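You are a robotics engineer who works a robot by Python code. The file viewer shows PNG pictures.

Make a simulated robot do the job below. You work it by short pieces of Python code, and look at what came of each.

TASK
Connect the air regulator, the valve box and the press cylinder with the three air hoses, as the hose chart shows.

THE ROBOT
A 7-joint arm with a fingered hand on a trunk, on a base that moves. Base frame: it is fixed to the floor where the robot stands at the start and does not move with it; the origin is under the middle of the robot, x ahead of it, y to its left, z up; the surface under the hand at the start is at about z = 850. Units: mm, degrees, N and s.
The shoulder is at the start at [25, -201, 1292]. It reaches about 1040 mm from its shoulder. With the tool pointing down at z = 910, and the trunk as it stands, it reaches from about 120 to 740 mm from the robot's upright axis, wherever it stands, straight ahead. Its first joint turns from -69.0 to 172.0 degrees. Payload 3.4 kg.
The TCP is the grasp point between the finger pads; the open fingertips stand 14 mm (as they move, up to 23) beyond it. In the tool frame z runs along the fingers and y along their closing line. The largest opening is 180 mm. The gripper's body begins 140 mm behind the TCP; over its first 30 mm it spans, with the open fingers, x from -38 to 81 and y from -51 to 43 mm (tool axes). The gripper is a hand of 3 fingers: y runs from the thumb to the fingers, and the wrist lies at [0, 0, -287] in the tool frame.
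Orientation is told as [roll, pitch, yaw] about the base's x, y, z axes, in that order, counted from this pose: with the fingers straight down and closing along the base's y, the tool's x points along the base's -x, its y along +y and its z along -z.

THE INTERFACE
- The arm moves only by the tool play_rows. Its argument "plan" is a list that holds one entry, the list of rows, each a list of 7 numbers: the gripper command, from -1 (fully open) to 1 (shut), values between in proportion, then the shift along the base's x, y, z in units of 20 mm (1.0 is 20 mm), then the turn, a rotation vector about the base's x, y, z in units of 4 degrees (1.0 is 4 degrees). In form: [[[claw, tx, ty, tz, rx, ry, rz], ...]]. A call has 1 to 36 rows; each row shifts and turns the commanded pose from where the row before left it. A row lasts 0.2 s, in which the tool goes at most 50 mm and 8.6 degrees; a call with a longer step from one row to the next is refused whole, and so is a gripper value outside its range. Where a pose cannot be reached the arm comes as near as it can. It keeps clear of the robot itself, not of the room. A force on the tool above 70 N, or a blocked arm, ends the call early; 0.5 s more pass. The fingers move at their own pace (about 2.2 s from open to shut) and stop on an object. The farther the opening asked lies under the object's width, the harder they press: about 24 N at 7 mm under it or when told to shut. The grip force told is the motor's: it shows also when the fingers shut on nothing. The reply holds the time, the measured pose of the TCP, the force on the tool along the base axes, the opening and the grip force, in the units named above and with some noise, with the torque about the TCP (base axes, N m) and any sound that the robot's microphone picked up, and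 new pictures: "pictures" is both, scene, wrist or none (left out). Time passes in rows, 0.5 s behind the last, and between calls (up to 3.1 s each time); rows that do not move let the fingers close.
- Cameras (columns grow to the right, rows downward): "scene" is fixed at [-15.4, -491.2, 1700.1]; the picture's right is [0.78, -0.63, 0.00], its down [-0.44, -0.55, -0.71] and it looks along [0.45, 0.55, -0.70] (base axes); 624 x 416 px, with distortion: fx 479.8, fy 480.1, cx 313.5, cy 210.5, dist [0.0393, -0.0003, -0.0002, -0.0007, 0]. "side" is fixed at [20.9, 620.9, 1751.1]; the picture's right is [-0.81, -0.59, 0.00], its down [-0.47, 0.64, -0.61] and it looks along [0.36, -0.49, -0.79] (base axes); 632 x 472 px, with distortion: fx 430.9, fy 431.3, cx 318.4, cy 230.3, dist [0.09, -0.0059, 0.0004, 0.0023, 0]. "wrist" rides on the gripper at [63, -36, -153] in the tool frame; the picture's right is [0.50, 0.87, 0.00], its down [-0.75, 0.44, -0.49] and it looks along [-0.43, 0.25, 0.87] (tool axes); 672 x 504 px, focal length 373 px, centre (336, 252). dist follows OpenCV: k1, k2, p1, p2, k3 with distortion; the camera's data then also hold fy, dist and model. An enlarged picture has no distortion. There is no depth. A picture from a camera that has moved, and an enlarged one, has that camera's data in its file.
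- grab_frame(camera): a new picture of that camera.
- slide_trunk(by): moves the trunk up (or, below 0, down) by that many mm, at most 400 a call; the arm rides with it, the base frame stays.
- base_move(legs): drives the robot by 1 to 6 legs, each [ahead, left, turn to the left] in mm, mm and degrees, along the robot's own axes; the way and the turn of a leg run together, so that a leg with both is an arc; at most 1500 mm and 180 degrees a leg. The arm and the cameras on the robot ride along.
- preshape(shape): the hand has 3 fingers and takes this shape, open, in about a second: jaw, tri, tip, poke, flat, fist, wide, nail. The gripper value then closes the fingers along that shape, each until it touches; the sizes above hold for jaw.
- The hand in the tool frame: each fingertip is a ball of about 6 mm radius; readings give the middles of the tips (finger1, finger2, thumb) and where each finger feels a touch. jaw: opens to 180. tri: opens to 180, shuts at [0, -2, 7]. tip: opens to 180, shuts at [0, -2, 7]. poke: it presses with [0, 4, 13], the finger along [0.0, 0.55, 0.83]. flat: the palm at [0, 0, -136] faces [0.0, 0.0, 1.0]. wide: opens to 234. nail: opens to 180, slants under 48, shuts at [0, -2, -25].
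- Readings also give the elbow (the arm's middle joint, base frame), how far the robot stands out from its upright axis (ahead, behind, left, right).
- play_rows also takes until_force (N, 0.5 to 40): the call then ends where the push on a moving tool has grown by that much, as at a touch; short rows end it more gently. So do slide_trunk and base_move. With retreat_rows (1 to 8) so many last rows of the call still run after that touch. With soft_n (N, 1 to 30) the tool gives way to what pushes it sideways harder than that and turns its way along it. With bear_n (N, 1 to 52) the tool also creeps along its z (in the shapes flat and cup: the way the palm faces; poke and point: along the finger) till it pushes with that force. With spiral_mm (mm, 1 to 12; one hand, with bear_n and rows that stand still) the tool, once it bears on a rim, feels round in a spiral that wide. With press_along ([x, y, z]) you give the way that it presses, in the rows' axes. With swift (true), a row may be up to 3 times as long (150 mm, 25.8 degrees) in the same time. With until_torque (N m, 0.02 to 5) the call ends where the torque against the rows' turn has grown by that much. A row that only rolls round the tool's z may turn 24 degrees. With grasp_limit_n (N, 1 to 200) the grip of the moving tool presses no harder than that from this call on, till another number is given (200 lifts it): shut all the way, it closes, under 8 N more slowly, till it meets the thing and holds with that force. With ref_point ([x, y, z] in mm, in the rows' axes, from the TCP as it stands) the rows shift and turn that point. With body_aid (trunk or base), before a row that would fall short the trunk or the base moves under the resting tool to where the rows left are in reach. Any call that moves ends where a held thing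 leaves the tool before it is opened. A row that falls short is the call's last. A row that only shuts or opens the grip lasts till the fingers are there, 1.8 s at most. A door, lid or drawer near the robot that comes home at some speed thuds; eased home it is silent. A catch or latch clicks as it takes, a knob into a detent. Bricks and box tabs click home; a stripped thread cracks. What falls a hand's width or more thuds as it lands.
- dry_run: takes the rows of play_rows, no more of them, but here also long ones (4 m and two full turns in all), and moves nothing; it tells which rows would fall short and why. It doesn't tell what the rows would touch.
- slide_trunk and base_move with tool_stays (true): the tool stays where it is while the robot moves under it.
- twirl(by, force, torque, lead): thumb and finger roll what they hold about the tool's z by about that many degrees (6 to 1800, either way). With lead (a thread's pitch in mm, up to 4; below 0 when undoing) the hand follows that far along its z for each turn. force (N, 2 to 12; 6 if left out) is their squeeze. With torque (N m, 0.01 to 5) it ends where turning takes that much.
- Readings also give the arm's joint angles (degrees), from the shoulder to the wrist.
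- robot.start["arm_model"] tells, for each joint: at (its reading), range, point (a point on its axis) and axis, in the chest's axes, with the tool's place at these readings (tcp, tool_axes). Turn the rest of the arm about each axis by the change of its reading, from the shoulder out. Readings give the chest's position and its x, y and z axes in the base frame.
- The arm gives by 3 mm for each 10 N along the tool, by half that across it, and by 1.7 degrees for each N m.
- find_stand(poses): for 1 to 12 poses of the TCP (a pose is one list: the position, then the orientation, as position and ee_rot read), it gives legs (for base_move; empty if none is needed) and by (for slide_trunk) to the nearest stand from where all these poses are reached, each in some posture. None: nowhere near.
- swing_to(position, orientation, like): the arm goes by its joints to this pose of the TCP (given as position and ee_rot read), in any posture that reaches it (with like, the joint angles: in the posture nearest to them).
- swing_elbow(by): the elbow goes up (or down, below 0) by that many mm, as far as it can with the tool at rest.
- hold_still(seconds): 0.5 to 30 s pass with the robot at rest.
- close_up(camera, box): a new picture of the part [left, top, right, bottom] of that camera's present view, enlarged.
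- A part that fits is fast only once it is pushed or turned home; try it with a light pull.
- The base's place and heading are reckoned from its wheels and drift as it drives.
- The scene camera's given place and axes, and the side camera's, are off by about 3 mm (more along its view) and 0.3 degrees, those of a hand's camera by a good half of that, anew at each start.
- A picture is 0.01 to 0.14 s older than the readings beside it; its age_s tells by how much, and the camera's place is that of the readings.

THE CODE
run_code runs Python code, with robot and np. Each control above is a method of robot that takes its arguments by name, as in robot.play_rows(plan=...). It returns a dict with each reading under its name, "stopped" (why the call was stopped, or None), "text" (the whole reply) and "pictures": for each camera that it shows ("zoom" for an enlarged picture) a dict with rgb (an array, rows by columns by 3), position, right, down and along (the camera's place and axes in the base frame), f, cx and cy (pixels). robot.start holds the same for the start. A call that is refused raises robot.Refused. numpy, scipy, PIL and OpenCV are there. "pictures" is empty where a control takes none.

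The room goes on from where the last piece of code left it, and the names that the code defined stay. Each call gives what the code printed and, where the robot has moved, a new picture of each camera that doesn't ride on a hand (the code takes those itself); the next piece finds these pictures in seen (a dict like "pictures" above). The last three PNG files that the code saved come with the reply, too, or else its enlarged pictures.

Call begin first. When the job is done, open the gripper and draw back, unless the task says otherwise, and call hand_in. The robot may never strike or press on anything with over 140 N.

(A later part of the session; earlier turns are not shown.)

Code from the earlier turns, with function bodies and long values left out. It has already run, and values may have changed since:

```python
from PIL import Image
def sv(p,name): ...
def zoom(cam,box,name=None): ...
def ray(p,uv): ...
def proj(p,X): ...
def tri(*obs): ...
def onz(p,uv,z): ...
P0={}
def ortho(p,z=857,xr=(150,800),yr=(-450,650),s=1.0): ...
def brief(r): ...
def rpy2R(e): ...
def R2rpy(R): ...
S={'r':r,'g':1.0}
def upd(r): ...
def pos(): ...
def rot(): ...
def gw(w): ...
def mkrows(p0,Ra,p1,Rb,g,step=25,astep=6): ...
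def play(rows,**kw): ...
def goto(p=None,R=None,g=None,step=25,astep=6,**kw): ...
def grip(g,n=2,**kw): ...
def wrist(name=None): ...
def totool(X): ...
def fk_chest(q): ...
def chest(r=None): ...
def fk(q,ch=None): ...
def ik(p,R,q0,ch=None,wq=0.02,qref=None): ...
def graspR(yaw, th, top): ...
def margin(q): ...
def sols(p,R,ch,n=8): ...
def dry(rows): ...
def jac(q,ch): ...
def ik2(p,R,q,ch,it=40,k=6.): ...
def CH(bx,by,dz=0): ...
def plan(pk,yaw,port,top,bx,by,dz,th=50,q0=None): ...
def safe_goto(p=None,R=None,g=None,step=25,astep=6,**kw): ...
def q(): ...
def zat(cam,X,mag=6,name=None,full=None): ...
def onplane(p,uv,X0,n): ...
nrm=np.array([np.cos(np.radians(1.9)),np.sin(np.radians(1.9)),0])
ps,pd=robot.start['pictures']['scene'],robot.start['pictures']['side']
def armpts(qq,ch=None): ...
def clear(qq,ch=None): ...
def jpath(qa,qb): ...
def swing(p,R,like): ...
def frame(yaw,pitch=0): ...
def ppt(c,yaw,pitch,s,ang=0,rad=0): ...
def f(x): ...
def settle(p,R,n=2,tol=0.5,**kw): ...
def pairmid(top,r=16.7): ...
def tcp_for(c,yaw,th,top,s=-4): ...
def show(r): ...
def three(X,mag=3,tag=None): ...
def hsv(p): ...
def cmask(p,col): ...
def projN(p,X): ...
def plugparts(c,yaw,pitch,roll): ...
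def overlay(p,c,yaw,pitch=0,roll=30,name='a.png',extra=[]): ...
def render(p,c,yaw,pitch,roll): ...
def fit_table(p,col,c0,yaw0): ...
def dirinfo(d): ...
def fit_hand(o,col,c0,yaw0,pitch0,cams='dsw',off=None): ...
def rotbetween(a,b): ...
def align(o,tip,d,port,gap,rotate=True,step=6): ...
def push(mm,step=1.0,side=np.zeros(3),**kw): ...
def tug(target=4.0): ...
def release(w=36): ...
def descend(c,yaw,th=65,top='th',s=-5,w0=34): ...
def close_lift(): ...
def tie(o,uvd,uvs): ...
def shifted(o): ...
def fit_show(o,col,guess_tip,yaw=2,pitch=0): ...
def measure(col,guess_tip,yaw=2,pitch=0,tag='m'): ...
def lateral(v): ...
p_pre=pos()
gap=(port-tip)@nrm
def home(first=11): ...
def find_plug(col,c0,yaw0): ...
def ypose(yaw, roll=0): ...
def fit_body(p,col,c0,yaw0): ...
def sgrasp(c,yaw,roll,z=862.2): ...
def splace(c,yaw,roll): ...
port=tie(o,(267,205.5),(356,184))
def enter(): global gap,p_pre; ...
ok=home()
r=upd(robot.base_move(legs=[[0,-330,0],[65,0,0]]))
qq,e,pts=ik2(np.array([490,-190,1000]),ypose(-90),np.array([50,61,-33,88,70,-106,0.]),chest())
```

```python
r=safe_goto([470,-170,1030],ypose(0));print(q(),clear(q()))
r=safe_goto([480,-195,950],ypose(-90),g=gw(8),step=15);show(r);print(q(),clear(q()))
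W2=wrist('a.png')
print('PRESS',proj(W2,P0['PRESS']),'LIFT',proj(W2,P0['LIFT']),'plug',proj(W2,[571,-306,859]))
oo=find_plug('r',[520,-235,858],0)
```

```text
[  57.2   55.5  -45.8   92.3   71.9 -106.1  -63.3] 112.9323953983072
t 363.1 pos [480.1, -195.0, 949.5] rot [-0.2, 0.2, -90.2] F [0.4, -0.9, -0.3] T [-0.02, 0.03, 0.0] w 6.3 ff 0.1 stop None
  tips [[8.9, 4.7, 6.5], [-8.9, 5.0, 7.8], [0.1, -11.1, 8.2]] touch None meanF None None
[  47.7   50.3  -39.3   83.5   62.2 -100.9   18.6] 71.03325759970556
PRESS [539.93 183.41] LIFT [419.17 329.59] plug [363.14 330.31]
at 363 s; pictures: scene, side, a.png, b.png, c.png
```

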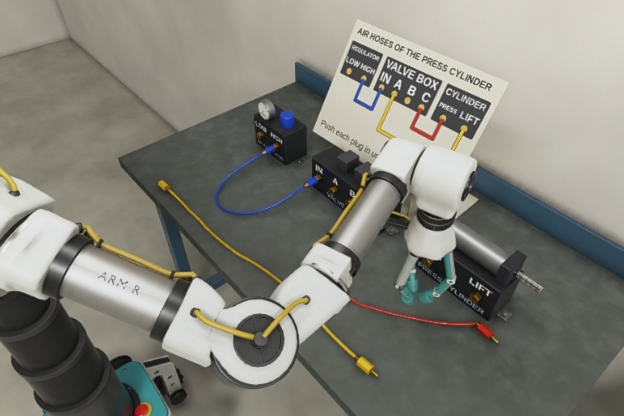

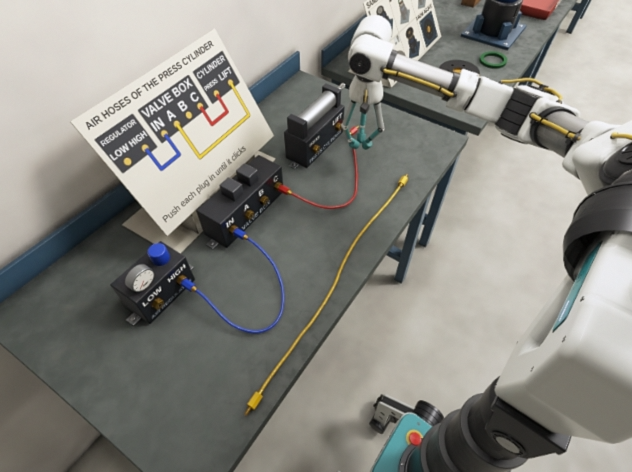

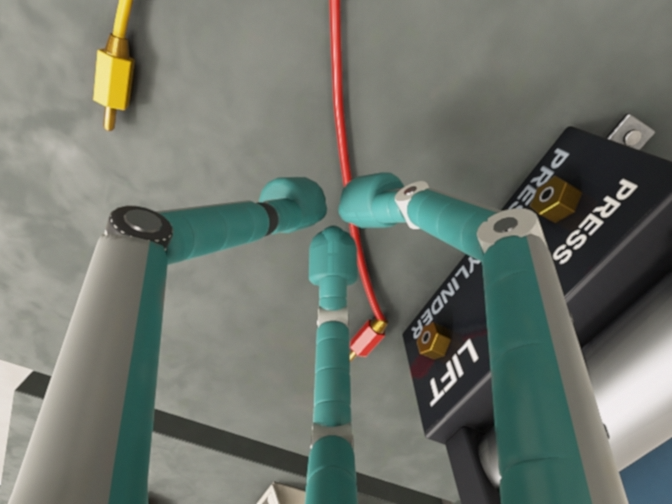

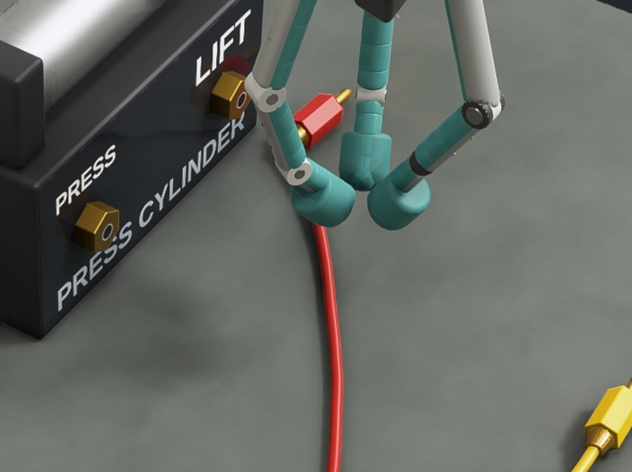

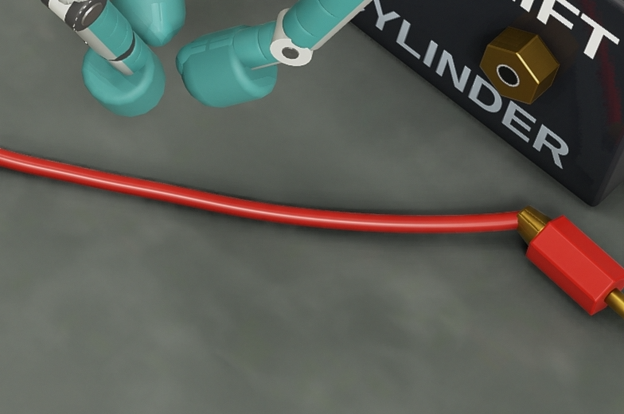

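```python
print('PRESS',onz(W2,(547,193),900)-P0['PRESS'],'LIFT',onz(W2,(426,337),900)-P0['LIFT'])
hp=np.array([onz(W2,uv,854) for uv in [(335,50),(339,110),(346,170),(357,240),(366,285),(381,320)]]);print(hp)
c=hp[2]*0.5+hp[3]*0.5;d=hp[3]-hp[2];yw=np.degrees(np.arctan2(d[1],d[0]));print(c,yw)
Rs=ypose(yw);ps_=np.array([c[0],c[1],865.5])-Rs@[0,-3,0]
r=safe_goto(ps_+[0,0,25],Rs,g=gw(30),step=10);print(q(),clear(q()))
r=play([[S['g'],0,0,-0.1,0,0,0]]*14,until_force=2);show(r)
r=play([[gw(14),0,0,0.05,0,0,0]]+[[gw(14),0,0,0,0,0,0]]*2,grasp_limit_n=2);show(r)
wrist('a.png');oo=find_plug('r',[520,-235,858],0)
```

```text
PRESS [ 9.03 -2.22 -2.1 ] LIFT [ 9.7  -4.49 -2.12]
[[ 447.04 -136.14  854.  ]
 [ 465.64 -163.78  854.  ]
 [ 488.98 -194.84  854.  ]
 [ 523.28 -236.97  854.  ]
 [ 550.69 -268.2   854.  ]
 [ 580.76 -292.37  854.  ]]
[ 506.13 -215.9   854.  ] -50.84601453280796
[ 51.2  46.6 -47.2  69.2  61.4 -91.3 -27. ] 13.999852823798392
STOPPED stopped in row 14: the force on the tool changed by as much as was asked; the commanded pose now lies on the row's line, as far along as the tool got
t 369.1 pos [508.2, -216.1, 864.5] rot [-0.1, 0.0, -50.9] F [1.4, -0.9, -0.2] T [-0.03, -0.02, -0.01] w 27.9 ff 0.0 stop stopped in row 14: the force on the tool changed by as much as was asked; the commanded pose now lies on the row's line, as far along as the tool got
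  tips [[19.5, 11.1, 6.3], [-18.9, 10.5, 8.2], [0.1, -20.7, 8.2]] touch None meanF None None
t 370.2 pos [509.4, -215.2, 865.4] rot [-0.1, 0.0, -50.9] F [0.4, -0.9, 0.0] T [-0.01, 0.0, -0.03] w 15.1 ff 0.2 stop None
  tips [[11.9, 6.2, 7.3], [-11.4, 7.0, 7.1], [0.2, -12.9, 6.6]] touch None meanF [-0.21, 0.3, 0.18] None
at 370 s; pictures: scene, side, a.png, b.png, c.png
```

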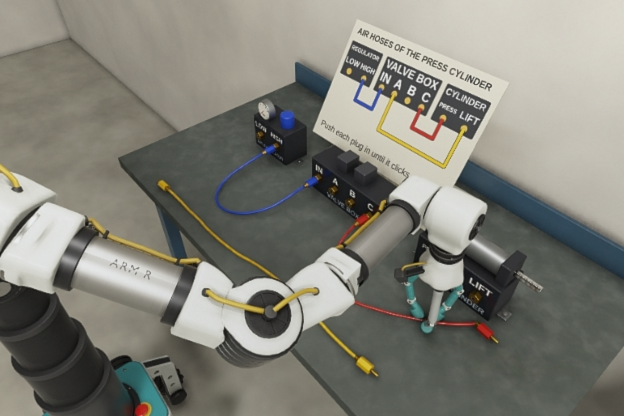

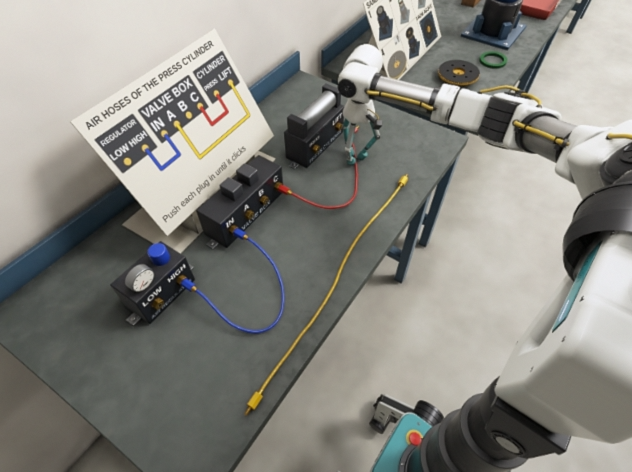

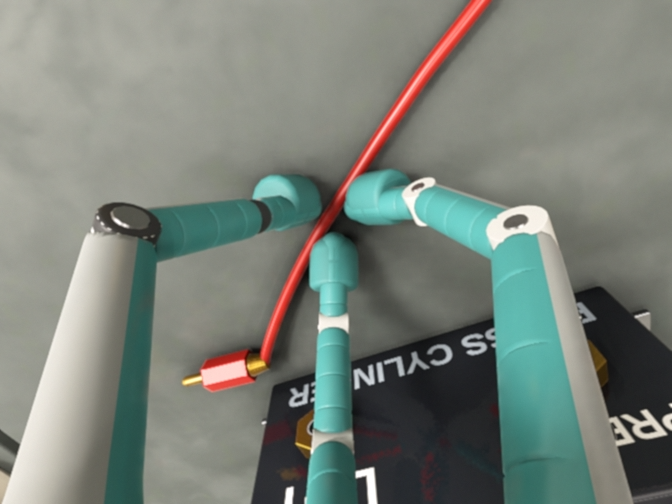

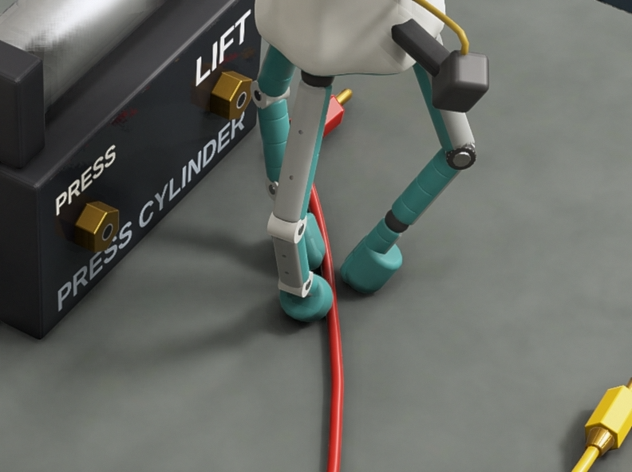

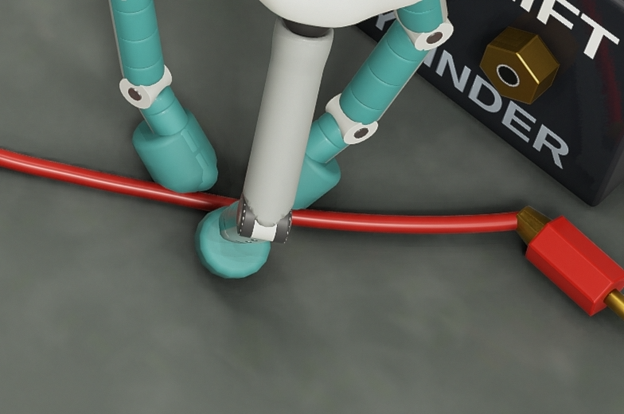

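```python
OFF=np.array([9.,-3,-2])
r=goto(pos()+[-52,-18,0],ypose(-66),step=4,astep=2,until_force=6);show(r)
wrist('a.png');oo=find_plug('r',[500,-290,858],0)
```

```text
t 373.5 pos [455.7, -233.4, 865.9] rot [0.1, 0.0, -65.8] F [-0.5, 0.3, 0.6] T [-0.02, -0.05, 0.01] w 15.4 ff 0.1 stop None
  tips [[12.0, 7.0, 6.6], [-11.9, 5.7, 6.7], [0.2, -13.6, 6.9]] touch None meanF None None
at 374 s; pictures: scene, side, a.png, b.png, c.png
```

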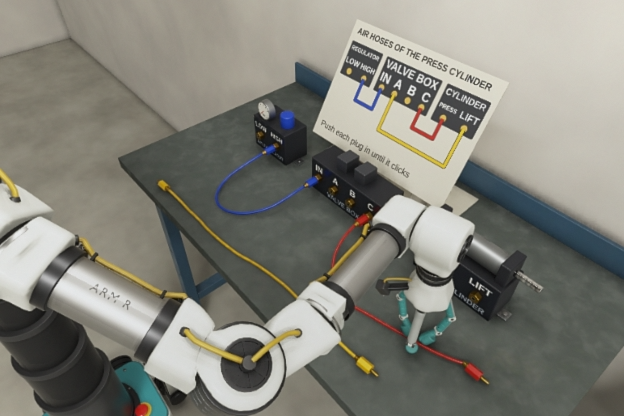

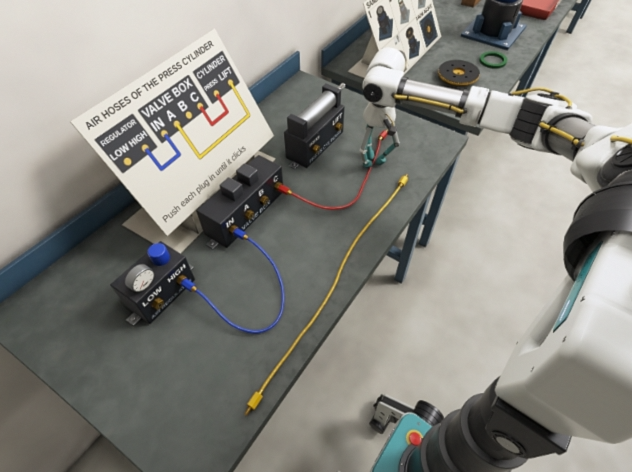

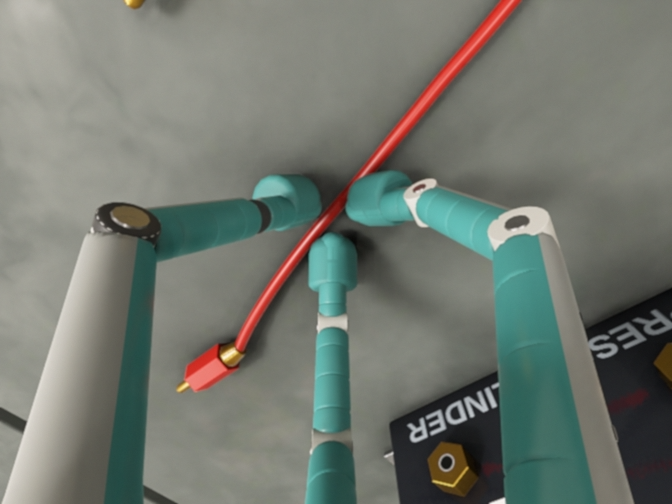

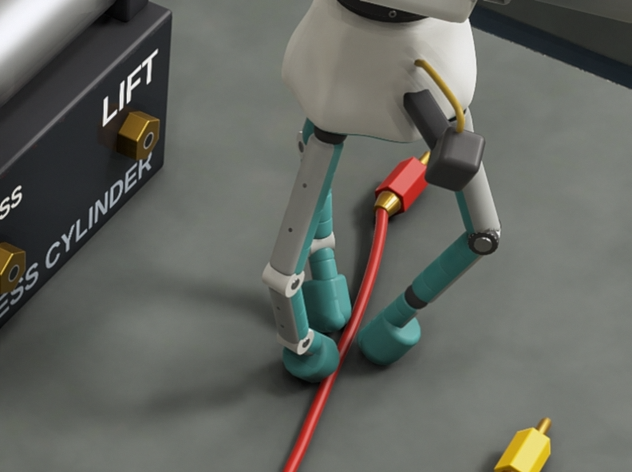

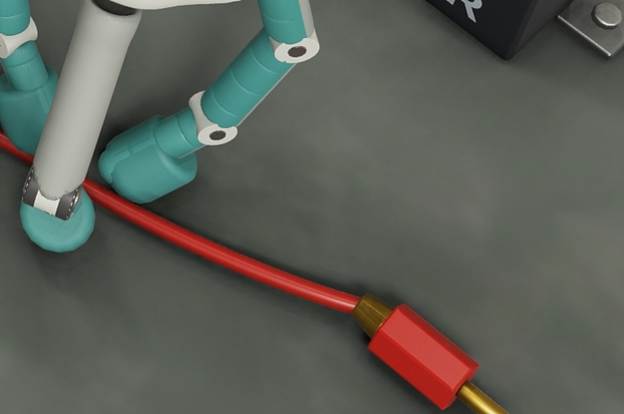

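```python
r=grip(gw(28),n=2)
r=safe_goto(pos()+[0,0,60],step=8)
r=safe_goto([490,-335,935],ypose(-83),g=gw(55),step=15);show(r)
c0=onz(ps,(474,373),861)+OFF
pp=zat('wrist',c0,mag=2)
x=fit_table(pp,'r',c0,-83);print(x,c0);overlay(pp,[x[0],x[1],859],x[2],0,x[3])
cR=np.array([x[0],x[1],859]);yR=x[2]
pg,Rg=tcp_for(cR,yR,65,'th',s=-5)
for dx,dy in [(0,0),(0,80),(-60,0),(50,80)]:
    ch=chest();ch=(ch[0]+[dx,dy,0],ch[1])
    qq,e,pts=ik2(pg,Rg,np.array([10,36,-27,90,-29,-85,-86.]),ch);q2,e2,_=ik2(np.array([560,-139,908]),graspR(2,64,'th'),qq,ch);print(dx,dy,qq.round(0),round(e,1),pts[3],clear(qq,ch).round(0),q2.round(0))
```

```text
t 379.9 pos [492.4, -336.8, 934.4] rot [-0.1, 0.2, -83.0] F [0.5, 0.2, 0.1] T [0.01, -0.01, 0.02] w 55.0 ff 0.0 stop None
  tips [[29.2, 17.5, 7.6], [-28.7, 17.3, 6.4], [-0.6, -33.8, 7.1]] touch None meanF None None
[ 384.8  -356.08  -86.77   42.91] [ 489.98 -350.2   859.  ]
0 0 [ 12.  27. -17.  75. -36. -90. -80.] 0.0 [  11.08  -91.37 1012.75] 12.0 [   8.   56.  -36.   92.  -19.  -19. -100.]
0 80 [ 14.  34. -18.  69. -29. -83. -78.] 0.0 [  14.61  -54.19 1038.73] 12.0 [  7.  59. -32.  83. -22.  -7. -95.]
-60 0 [ 23.  25. -23.  62. -33. -87. -78.] 0.0 [  12.73  -80.9  1032.81] 12.0 [  21.   53.  -45.   82.  -13.  -17. -104.]
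50 80 [  5.  36. -13.  79. -29. -85. -78.] 0.0 [  13.03  -65.77 1033.5 ] 12.0 [ -7.  60. -21.  89. -30.  -7. -89.]
at 380 s; pictures: scene, side, a.png
```

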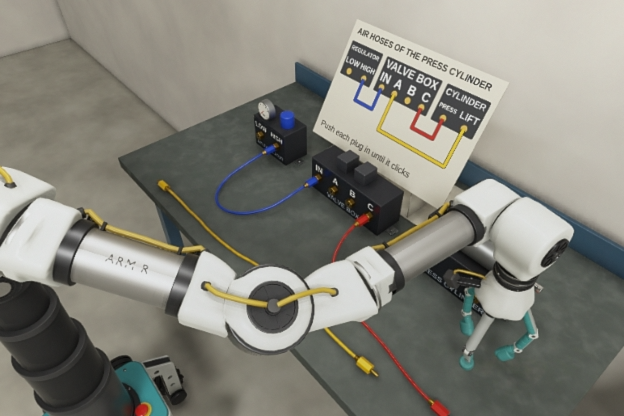

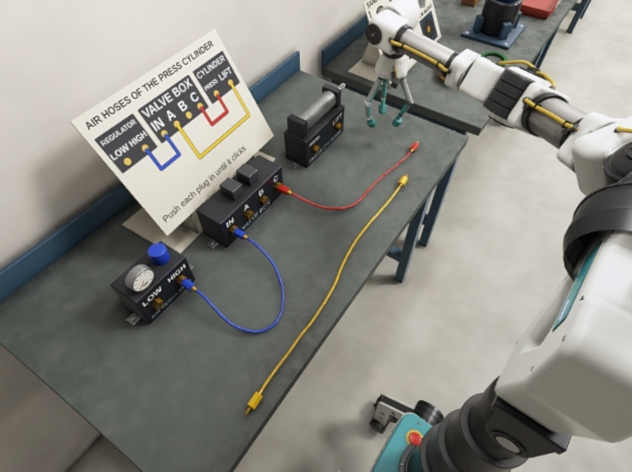

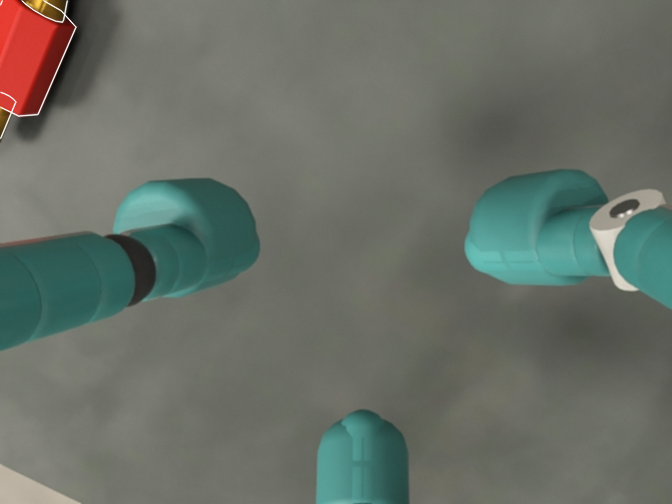

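```python
r=safe_goto([420,-330,1030],step=20)
pg,Rg=tcp_for(cR,yR,65,'th',s=-5)
qq,e,pts=ik2(pg+[0,0,130],Rg,np.array([12,27,-17,75,-36,-90,-80.]),chest());print(qq,e,pts[3],clear(qq))
jp=jpath(q(),qq);print(jp)
assert jp[0]>50 and e<1
r=swing(pg+[0,0,130],Rg,qq)
r=safe_goto(pg-20*frame(yR)[0]+[0,0,40],Rg,g=gw(55),step=12);show(r);print(q(),r['elbow'],clear(q()))
pp=zat('wrist',cR,mag=2.5)
x=fit_table(pp,'r',cR,yR);print(x,cR);overlay(pp,[x[0],x[1],859],x[2],0,x[3])
```

```text
[  15.02   20.76   -2.53   90.12  -44.1   -94.94 -103.07] 2.2857126922126272e-09 [  31.04  -62.05 1005.84] 104.08930738690887
(np.float64(70.04574455237287), array([[ 420., -326., 1033.],
       [ 459., -339., 1008.],
       [ 479., -346.,  994.],
       [ 475., -351.,  989.],
       [ 442., -353.,  991.],
       [ 384., -348., 1000.]]))
t 385.0 pos [384.2, -348.4, 998.5] rot [-65.0, 0.1, 3.3] F [0.4, -0.6, -0.7] T [-0.01, 0.0, 0.02] w 55.1 ff 0.1 stop None
[  15.    20.8   -3.    90.7  -44.3  -95.5 -103.2] [29.4, -61.7, 1006.5]
t 387.1 pos [382.3, -328.3, 913.2] rot [-65.1, 0.0, 3.2] F [0.2, -0.3, -0.4] T [-0.03, -0.01, -0.01] w 55.1 ff 0.1 stop None
  tips [[29.2, 17.5, 7.6], [-28.7, 17.3, 6.4], [-0.6, -33.8, 7.1]] touch None meanF None None
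[ 11.8  17.9  -5.7  81.9 -46.7 -90.3 -92.1] [10.9, -42.7, 992.9] 59.16202461336104
[ 386.74 -354.92  -86.62   37.44] [ 384.8  -356.08  859.  ]
at 387 s; pictures: scene, side, a.png
```

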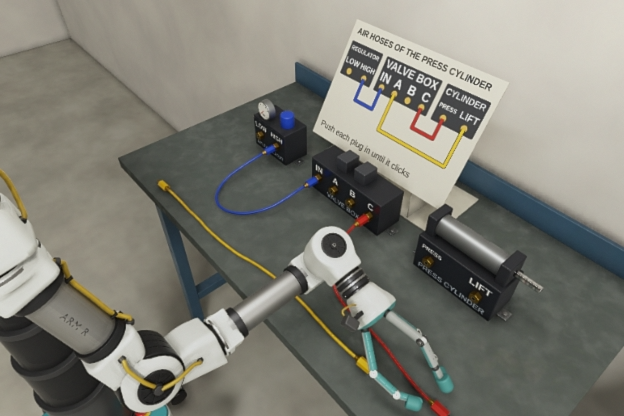

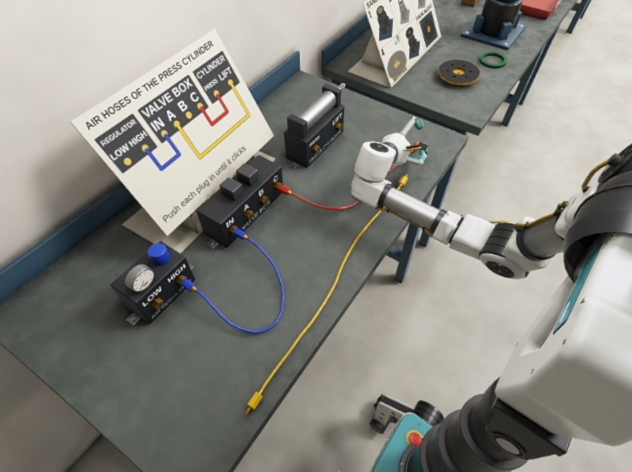

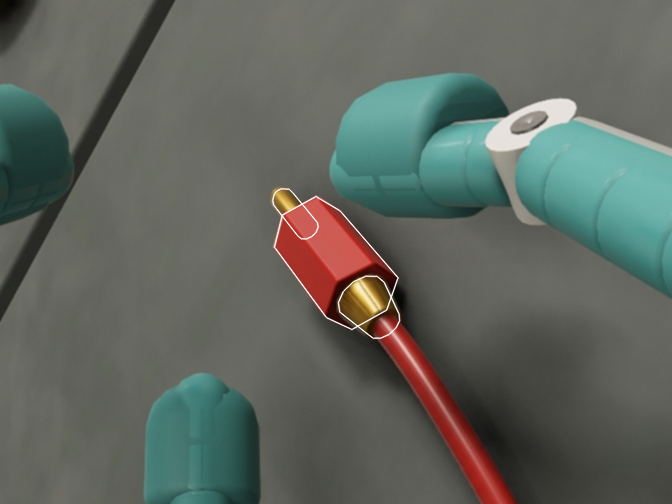

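```python
cR=np.array([385.2,-355.0,859]);pg,Rg=descend(cR,-86.6,w0=34)
print(q(),S['r']['elbow'])
three(cR-OFF);zat('wrist',cR,mag=3,name='a.png');
```

```text
t 389.9 pos [385.8, -346.7, 891.0] rot [-64.6, -0.2, 3.2] F [-0.1, 0.4, 0.5] T [-0.02, 0.0, -0.01] w 35.9 ff 0.0 stop None
  tips [[19.6, 11.5, 7.5], [-20.6, 13.6, 7.2], [-0.2, -23.4, 7.2]] touch None meanF None None
STOPPED stopped in row 13: the force on the tool changed by as much as was asked; the commanded pose now lies on the row's line, as far along as the tool got
t 393.0 pos [384.3, -344.4, 871.8] rot [-64.6, -0.1, 3.3] F [-0.4, -0.5, 3.7] T [0.02, 0.01, 0.03] w 34.5 ff 0.1 stop stopped in row 13: the force on the tool changed by as much as was asked; the commanded pose now lies on the row's line, as far along as the tool got
  tips [[19.6, 11.5, 7.5], [-20.2, 11.6, 7.8], [-0.2, -23.4, 7.2]] touch [[26.8, 19.3, 6.9], [-27.0, 18.9, 6.3], None] meanF None None
wanted [ 384.74 -347.2   869.53] lateral miss -0.2697682852261318
[ 11.8  18.5  -5.7  75.  -45.7 -85.2 -87. ] [12.8, -43.8, 994.8]
at 393 s; pictures: scene, side, b.png, c.png, a.png
```

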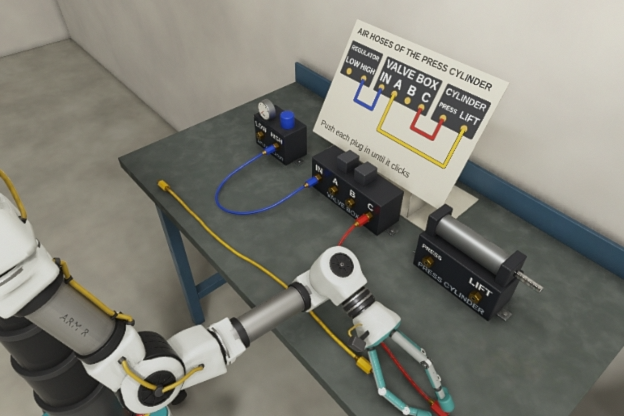

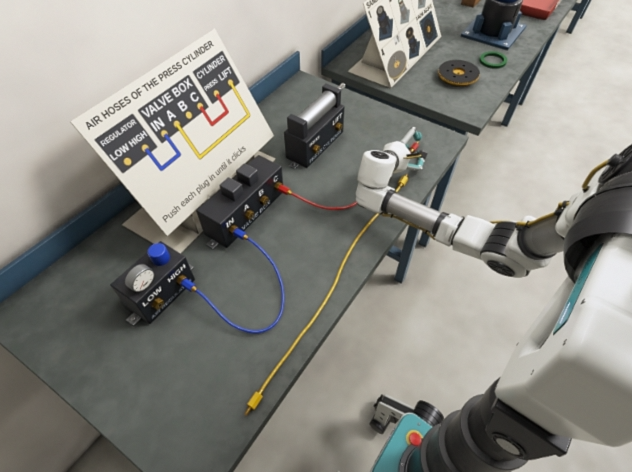

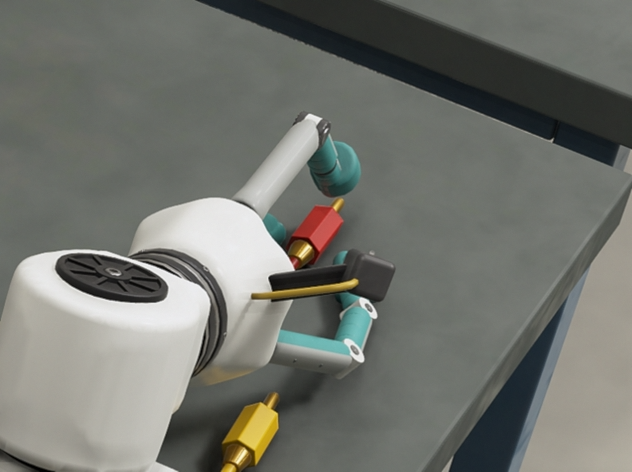

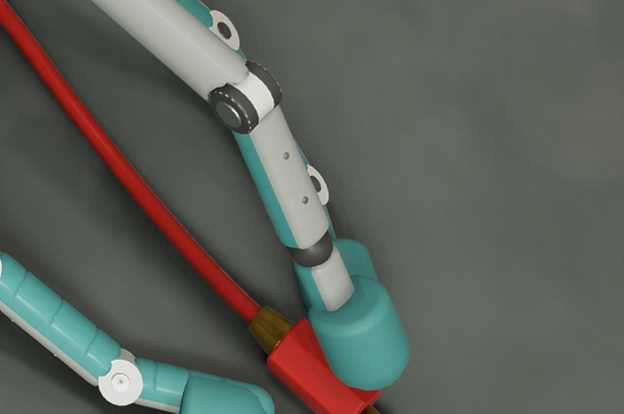

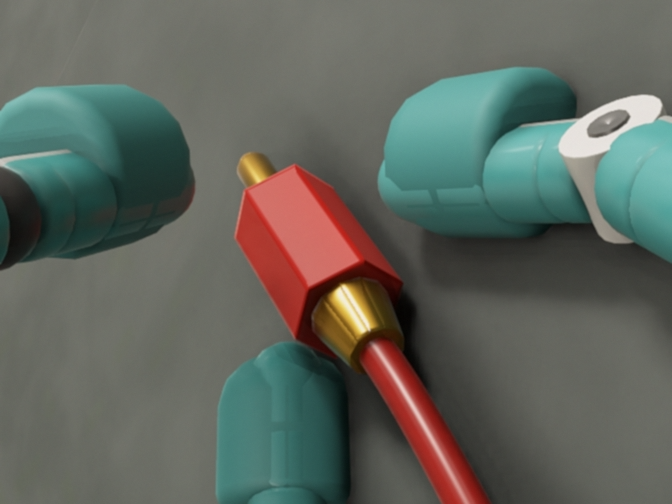

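```python
a_,l_,_=frame(-86.6)
r=play([[S['g'],0,0,0.08,0,0,0],[S['g'],*((a_*1.5+l_*1.0)/20),0,0,0],[S['g'],0,0,0,0,0,0]]);show(r)
r=play([[S['g'],0,0,-0.04,0,0,0]]*5,until_force=1.5);show(r)
close_lift()
three(pos()+rot()@[0,5,7]);
```

```text
t 393.9 pos [384.8, -347.4, 872.4] rot [-64.6, -0.1, 3.3] F [-0.4, 0.2, 3.0] T [0.03, 0.03, -0.03] w 35.1 ff 0.2 stop None
  tips [[20.0, 12.3, 7.2], [-20.3, 11.3, 6.7], [-0.2, -23.4, 7.2]] touch [[26.8, 19.3, 7.1], [-26.6, 20.5, 7.6], None] meanF None None
STOPPED stopped in row 5: the force on the tool changed by as much as was asked; the commanded pose now lies on the row's line, as far along as the tool got
t 395.5 pos [385.1, -347.3, 871.9] rot [-64.6, -0.1, 3.3] F [0.2, 0.5, 2.4] T [0.02, 0.0, 0.0] w 34.8 ff 0.0 stop stopped in row 5: the force on the tool changed by as much as was asked; the commanded pose now lies on the row's line, as far along as the tool got
  tips [[20.5, 12.0, 7.0], [-20.3, 11.3, 6.7], [-0.2, -23.4, 7.2]] touch [[28.3, 20.6, 6.6], [-27.2, 19.8, 7.2], None] meanF None None
t 396.5 pos [385.8, -347.4, 869.7] rot [-64.6, -0.1, 3.3] F [-0.5, 0.3, -0.3] T [0.0, -0.02, -0.02] w 24.8 ff 0.0 stop None
  tips [[16.0, 9.7, 7.4], [-15.6, 9.0, 7.2], [-0.4, -19.1, 9.0]] touch None meanF [0.16, -0.14, 0.7] None
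STOPPED stopped in row 7: the force on the tool changed by as much as was asked; the commanded pose now lies on the row's line, as far along as the tool got
t 398.8 pos [385.2, -347.1, 867.9] rot [-64.6, -0.1, 3.3] F [0.8, -0.2, 2.0] T [0.01, 0.02, 0.0] w 24.0 ff 0.2 stop stopped in row 7: the force on the tool changed by as much as was asked; the commanded pose now lies on the row's line, as far along as the tool got
  tips [[16.0, 9.7, 7.4], [-15.6, 9.0, 7.2], [-0.4, -19.1, 9.0]] touch [[22.7, 17.4, 6.8], [-22.8, 17.6, 7.1], None] meanF None None
t 400.0 pos [385.4, -346.9, 867.8] rot [-64.6, -0.1, 3.3] F [-0.8, 0.9, 1.2] T [0.0, 0.03, -0.01] w 21.1 ff 0.0 stop None
  tips [[14.0, 8.5, 6.9], [-14.6, 9.4, 7.8], [0.3, -17.8, 6.7]] touch [[17.0, 12.8, 7.0], [-16.3, 13.0, 7.1], None] meanF [0.01, -0.12, 0.76] None
t 401.4 pos [385.9, -346.7, 867.2] rot [-64.6, -0.1, 3.3] F [-0.2, -0.3, -0.4] T [0.02, 0.0, -0.03] w 19.9 ff 7.8 stop None
  tips [[14.2, 4.7, 5.7], [-13.0, 5.5, 5.1], [-0.2, -10.4, 5.7]] touch [[10.3, 5.4, 5.5], [-8.9, 4.7, 6.4], [0.4, -7.6, 7.8]] meanF [-0.04, -0.21, 0.02] None
t 403.3 pos [385.7, -347.7, 882.3] rot [-64.6, -0.1, 3.3] F [0.0, 0.4, -0.1] T [-0.01, -0.01, 0.02] w 19.9 ff 8.0 stop None
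  tips [[14.4, 6.1, 5.7], [-12.5, 5.8, 6.6], [-0.2, -10.4, 5.7]] touch [[10.1, 5.2, 6.4], [-9.3, 5.0, 6.1], [0.9, -7.3, 7.4]] meanF [0.23, 0.28, -0.14] None
t 404.2 pos [385.7, -347.7, 882.3] rot [-64.6, -0.1, 3.3] F [0.5, -0.2, -0.8] T [-0.01, 0.03, 0.03] w 19.9 ff 9.9 stop None
  tips [[14.4, 6.1, 5.7], [-12.0, 6.1, 5.8], [-0.2, -10.4, 5.7]] touch [[10.6, 4.2, 6.4], [-8.7, 4.7, 6.5], [0.6, -7.3, 7.2]] meanF [-0.05, 0.07, -0.35] None
at 404 s; pictures: scene, side, a.png, b.png, c.png
```

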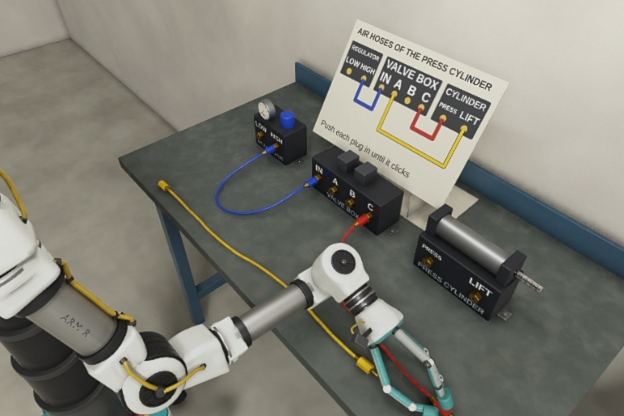

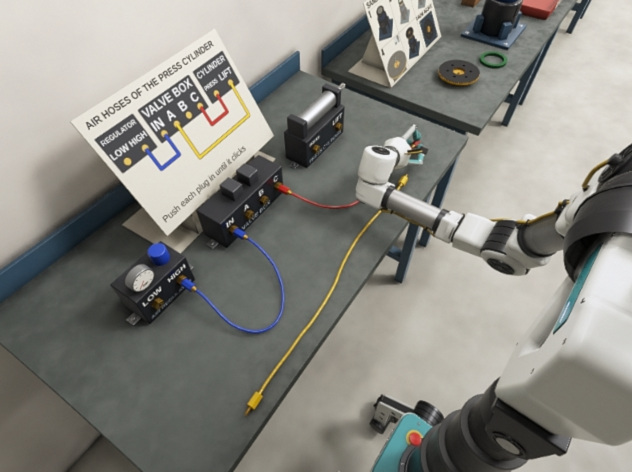

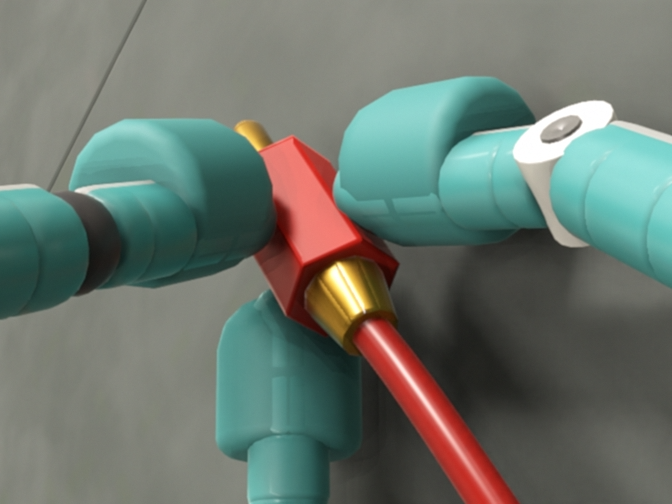

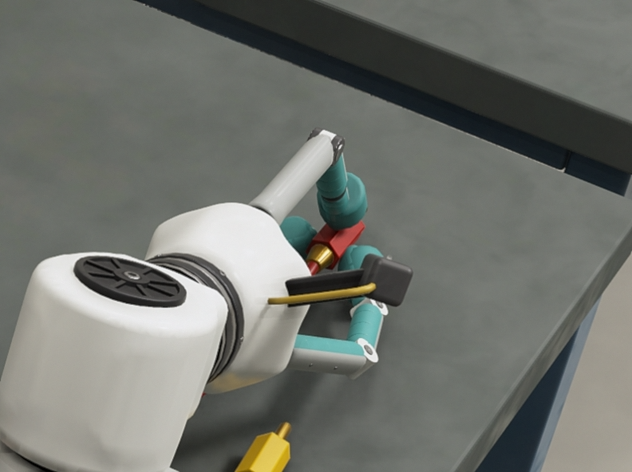

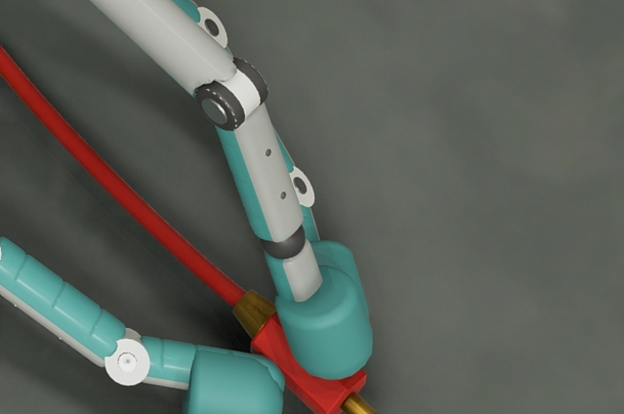

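```python
r=safe_goto(pos()+[8,5,35],step=8);show(r)
r=safe_goto([470,-275,920],graspR(-45,64.5,'th'),step=8,astep=3);show(r);print(q(),clear(q()))
r=safe_goto([511,-140,915],graspR(1,64.5,'th'),step=8,astep=3);show(r);print(q(),r['elbow'],clear(q()))
o=three(P0['PRESS']-[25,0,0],mag=2.5,tag='i4');
```

```text
t 405.8 pos [395.2, -342.4, 916.8] rot [-64.6, -0.1, 3.3] F [0.2, 0.0, 0.2] T [0.0, 0.0, 0.01] w 18.9 ff 9.8 stop None
  tips [[14.4, 6.1, 5.7], [-12.0, 6.1, 5.8], [0.5, -10.5, 5.2]] touch [[9.9, 5.7, 5.8], [-8.0, 6.4, 5.9], [1.2, -5.5, 6.7]] meanF None None
t 409.3 pos [469.5, -274.4, 917.8] rot [-64.4, 0.2, 45.1] F [0.0, -0.4, -0.8] T [0.01, -0.02, -0.03] w 18.6 ff 9.9 stop None
  tips [[14.4, 6.1, 5.7], [-12.0, 6.1, 5.8], [0.5, -10.5, 5.2]] touch [[10.3, 6.5, 5.9], [-8.5, 5.8, 6.1], [0.8, -5.8, 6.8]] meanF None None
[  -1.5   30.6  -10.1   98.6  -30.8  -61.6 -106. ] 66.58411239822851
t 413.4 pos [510.6, -137.6, 913.8] rot [-64.8, -0.3, 91.1] F [0.2, -0.4, -0.6] T [0.01, -0.01, 0.01] w 18.7 ff 9.7 stop None
  tips [[14.2, 7.3, 6.0], [-12.0, 6.1, 5.8], [0.5, -10.5, 5.2]] touch [[9.9, 6.5, 6.3], [-9.0, 6.0, 6.3], [0.5, -6.0, 7.3]] meanF None None
[  -7.6   50.9  -19.3  102.3  -12.9  -22.7 -115.4] [-101.1, -220.2, 1094.1] 61.79331167028238
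at 413 s; pictures: scene, side, a.png, b.png, c.png
```

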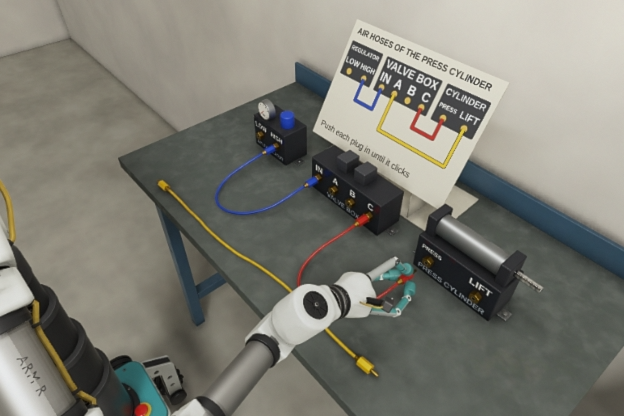

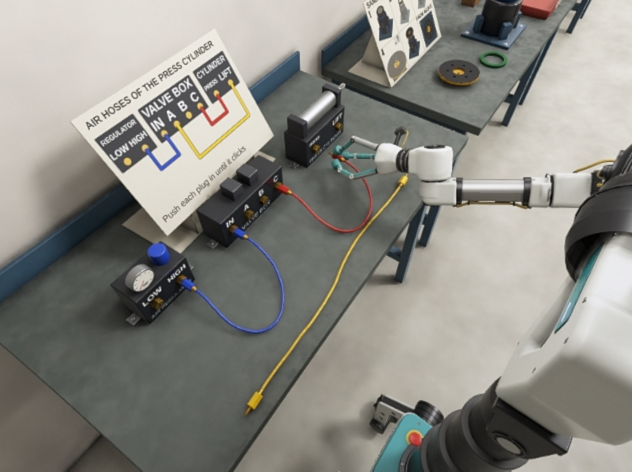

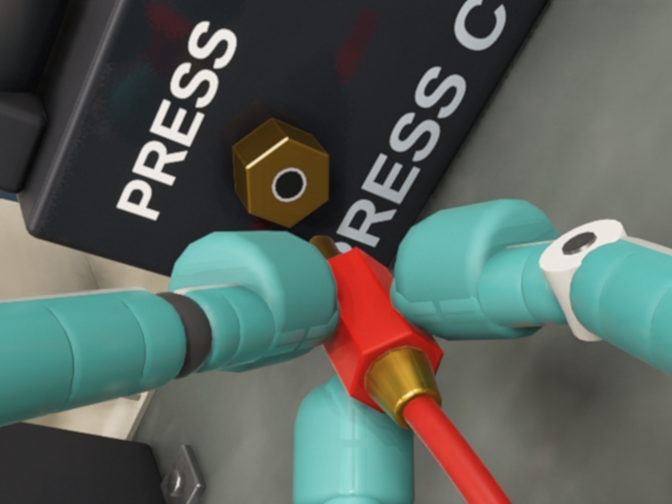

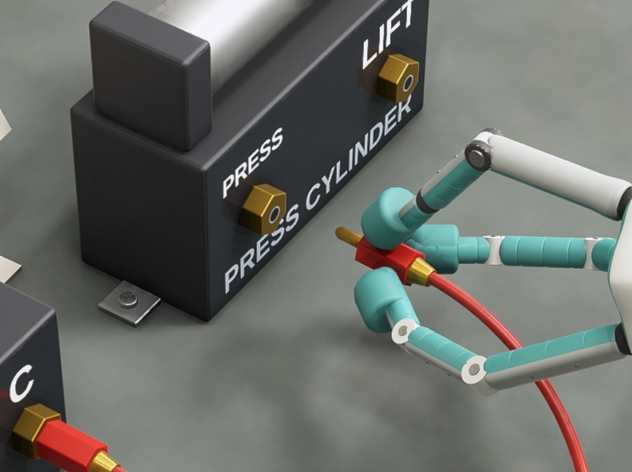

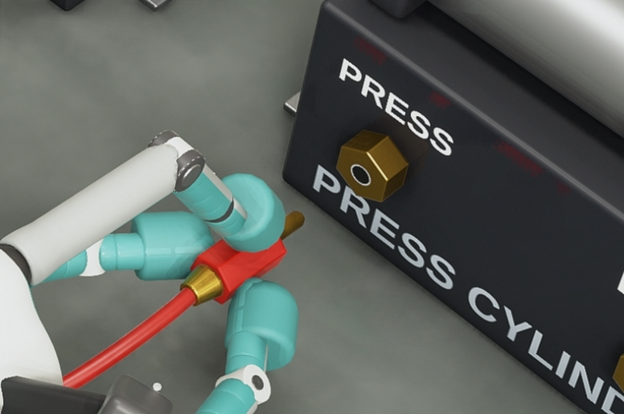

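```python
port=tie(o,(274.5,215),(361,175.5));o2=shifted(o)
tip,e2=tri((o2['d'],(339,232)),(o2['s'],(299,216)));end,e3=tri((o2['d'],(430,277)),(o2['s'],(189,294)));print(tip,e2,end,e3,dirinfo(tip-end))
t2,d2=fit_show(o,'r',tip,dirinfo(tip-end)[2],dirinfo(tip-end)[4])
dd=(tip-end)/np.linalg.norm(tip-end)+d2
assert np.linalg.norm(t2-tip)<2
r=align(o,(tip+t2)/2,dd,port,8);show(r)
o,tip,d=measure('r',port-8*nrm);print('port-tip',port-tip)
```

```text
port [ 579.01 -136.39  900.82] [0.04 0.04]
[ 542.57 -138.44  908.43] [0.33 0.33] [ 489.21 -137.92  908.85] [0.37 0.37] (np.float64(53.4), 'yaw', np.float64(-0.6), 'pitch', np.float64(-0.4))
fit [ 512.38 -138.29  908.71   -0.33   -0.43   45.18] tip [ 542.38 -138.46  908.48]
t 416.2 pos [537.8, -135.4, 904.7] rot [-65.6, -0.3, 93.4] F [0.0, 0.5, 0.4] T [0.01, 0.01, 0.01] w 18.3 ff 10.0 stop None
  tips [[14.5, 6.2, 6.3], [-12.0, 6.1, 5.8], [0.5, -10.5, 5.2]] touch [[10.4, 6.1, 6.3], [-8.2, 6.0, 6.3], [0.8, -5.7, 6.8]] meanF None None
fit [ 540.1  -135.91  900.69    2.07   -0.     43.32] tip [ 570.08 -134.83  900.69]
port-tip [ 8.93 -1.56  0.13]
at 416 s; pictures: scene, side, a.png, b.png, c.png
```

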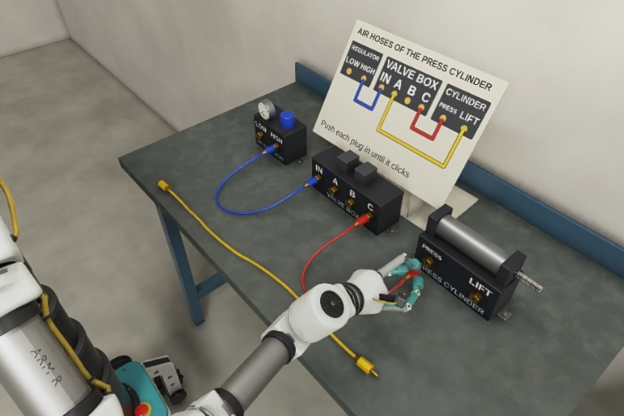

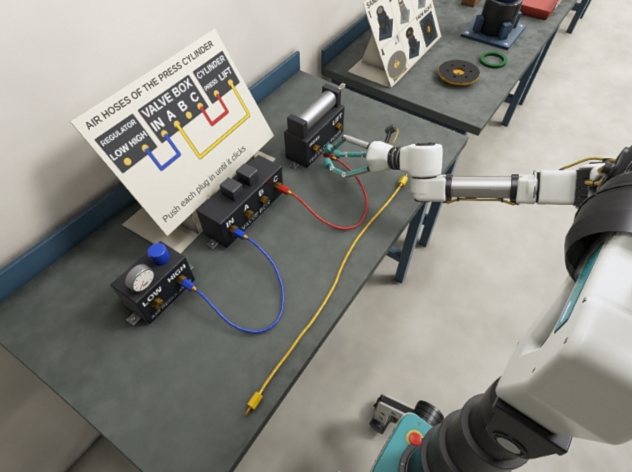

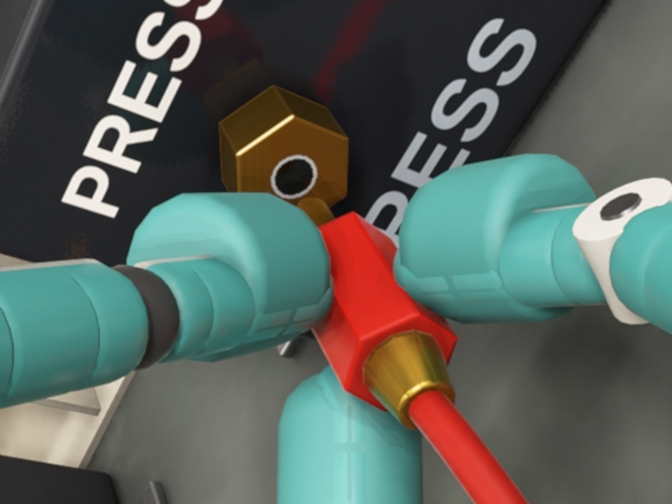

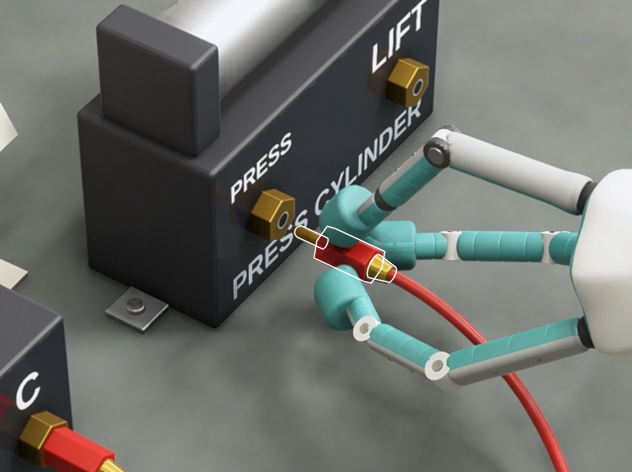

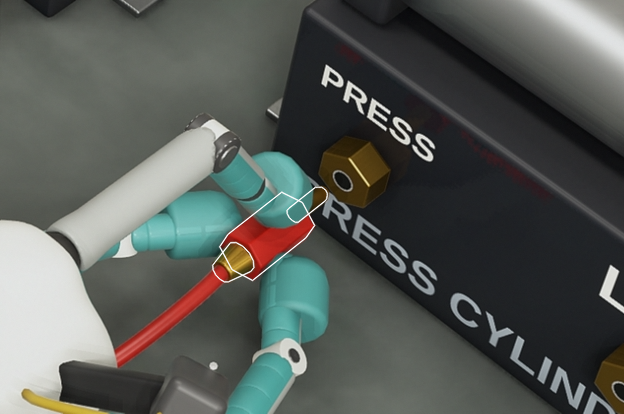

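```python
dep=enter()
three(port-12*nrm);
```

```text
t 417.5 pos [543.4, -139.5, 905.2] rot [-65.7, -0.3, 93.4] F [-1.0, -0.1, -1.1] T [0.01, -0.01, -0.03] w 19.4 ff 9.7 stop None
  tips [[14.5, 6.2, 6.3], [-12.0, 6.1, 5.8], [0.3, -10.7, 4.8]] touch [[10.0, 6.3, 6.1], [-8.4, 5.0, 5.8], [0.6, -6.2, 6.8]] meanF None None
[]
miss [-0.08  2.41 -0.47]
t 418.9 pos [544.3, -134.9, 905.0] rot [-65.7, -0.3, 93.4] F [0.0, -0.2, -0.3] T [0.03, -0.03, 0.0] w 19.4 ff 9.7 stop None
  tips [[14.5, 6.2, 6.3], [-12.0, 6.1, 5.8], [0.3, -10.7, 4.8]] touch [[10.6, 6.1, 5.8], [-9.4, 6.2, 5.6], [1.2, -6.1, 6.5]] meanF None None
[]
miss [ 0.06 -1.94 -0.27]
t 421.2 pos [551.0, -136.7, 903.3] rot [-65.7, -0.3, 93.4] F [-0.3, -0.7, -0.3] T [0.0, -0.01, -0.01] w 20.1 ff 10.2 stop None
  tips [[14.5, 6.2, 6.3], [-12.0, 6.1, 5.8], [0.3, -10.7, 4.8]] touch [[10.3, 5.5, 5.2], [-9.0, 6.2, 5.9], [1.0, -7.1, 7.0]] meanF None None
[]
depth 4.274169750801256 [ 0.06 -1.74 -1.4 ]
at 421 s; pictures: scene, side, a.png, b.png, c.png
```

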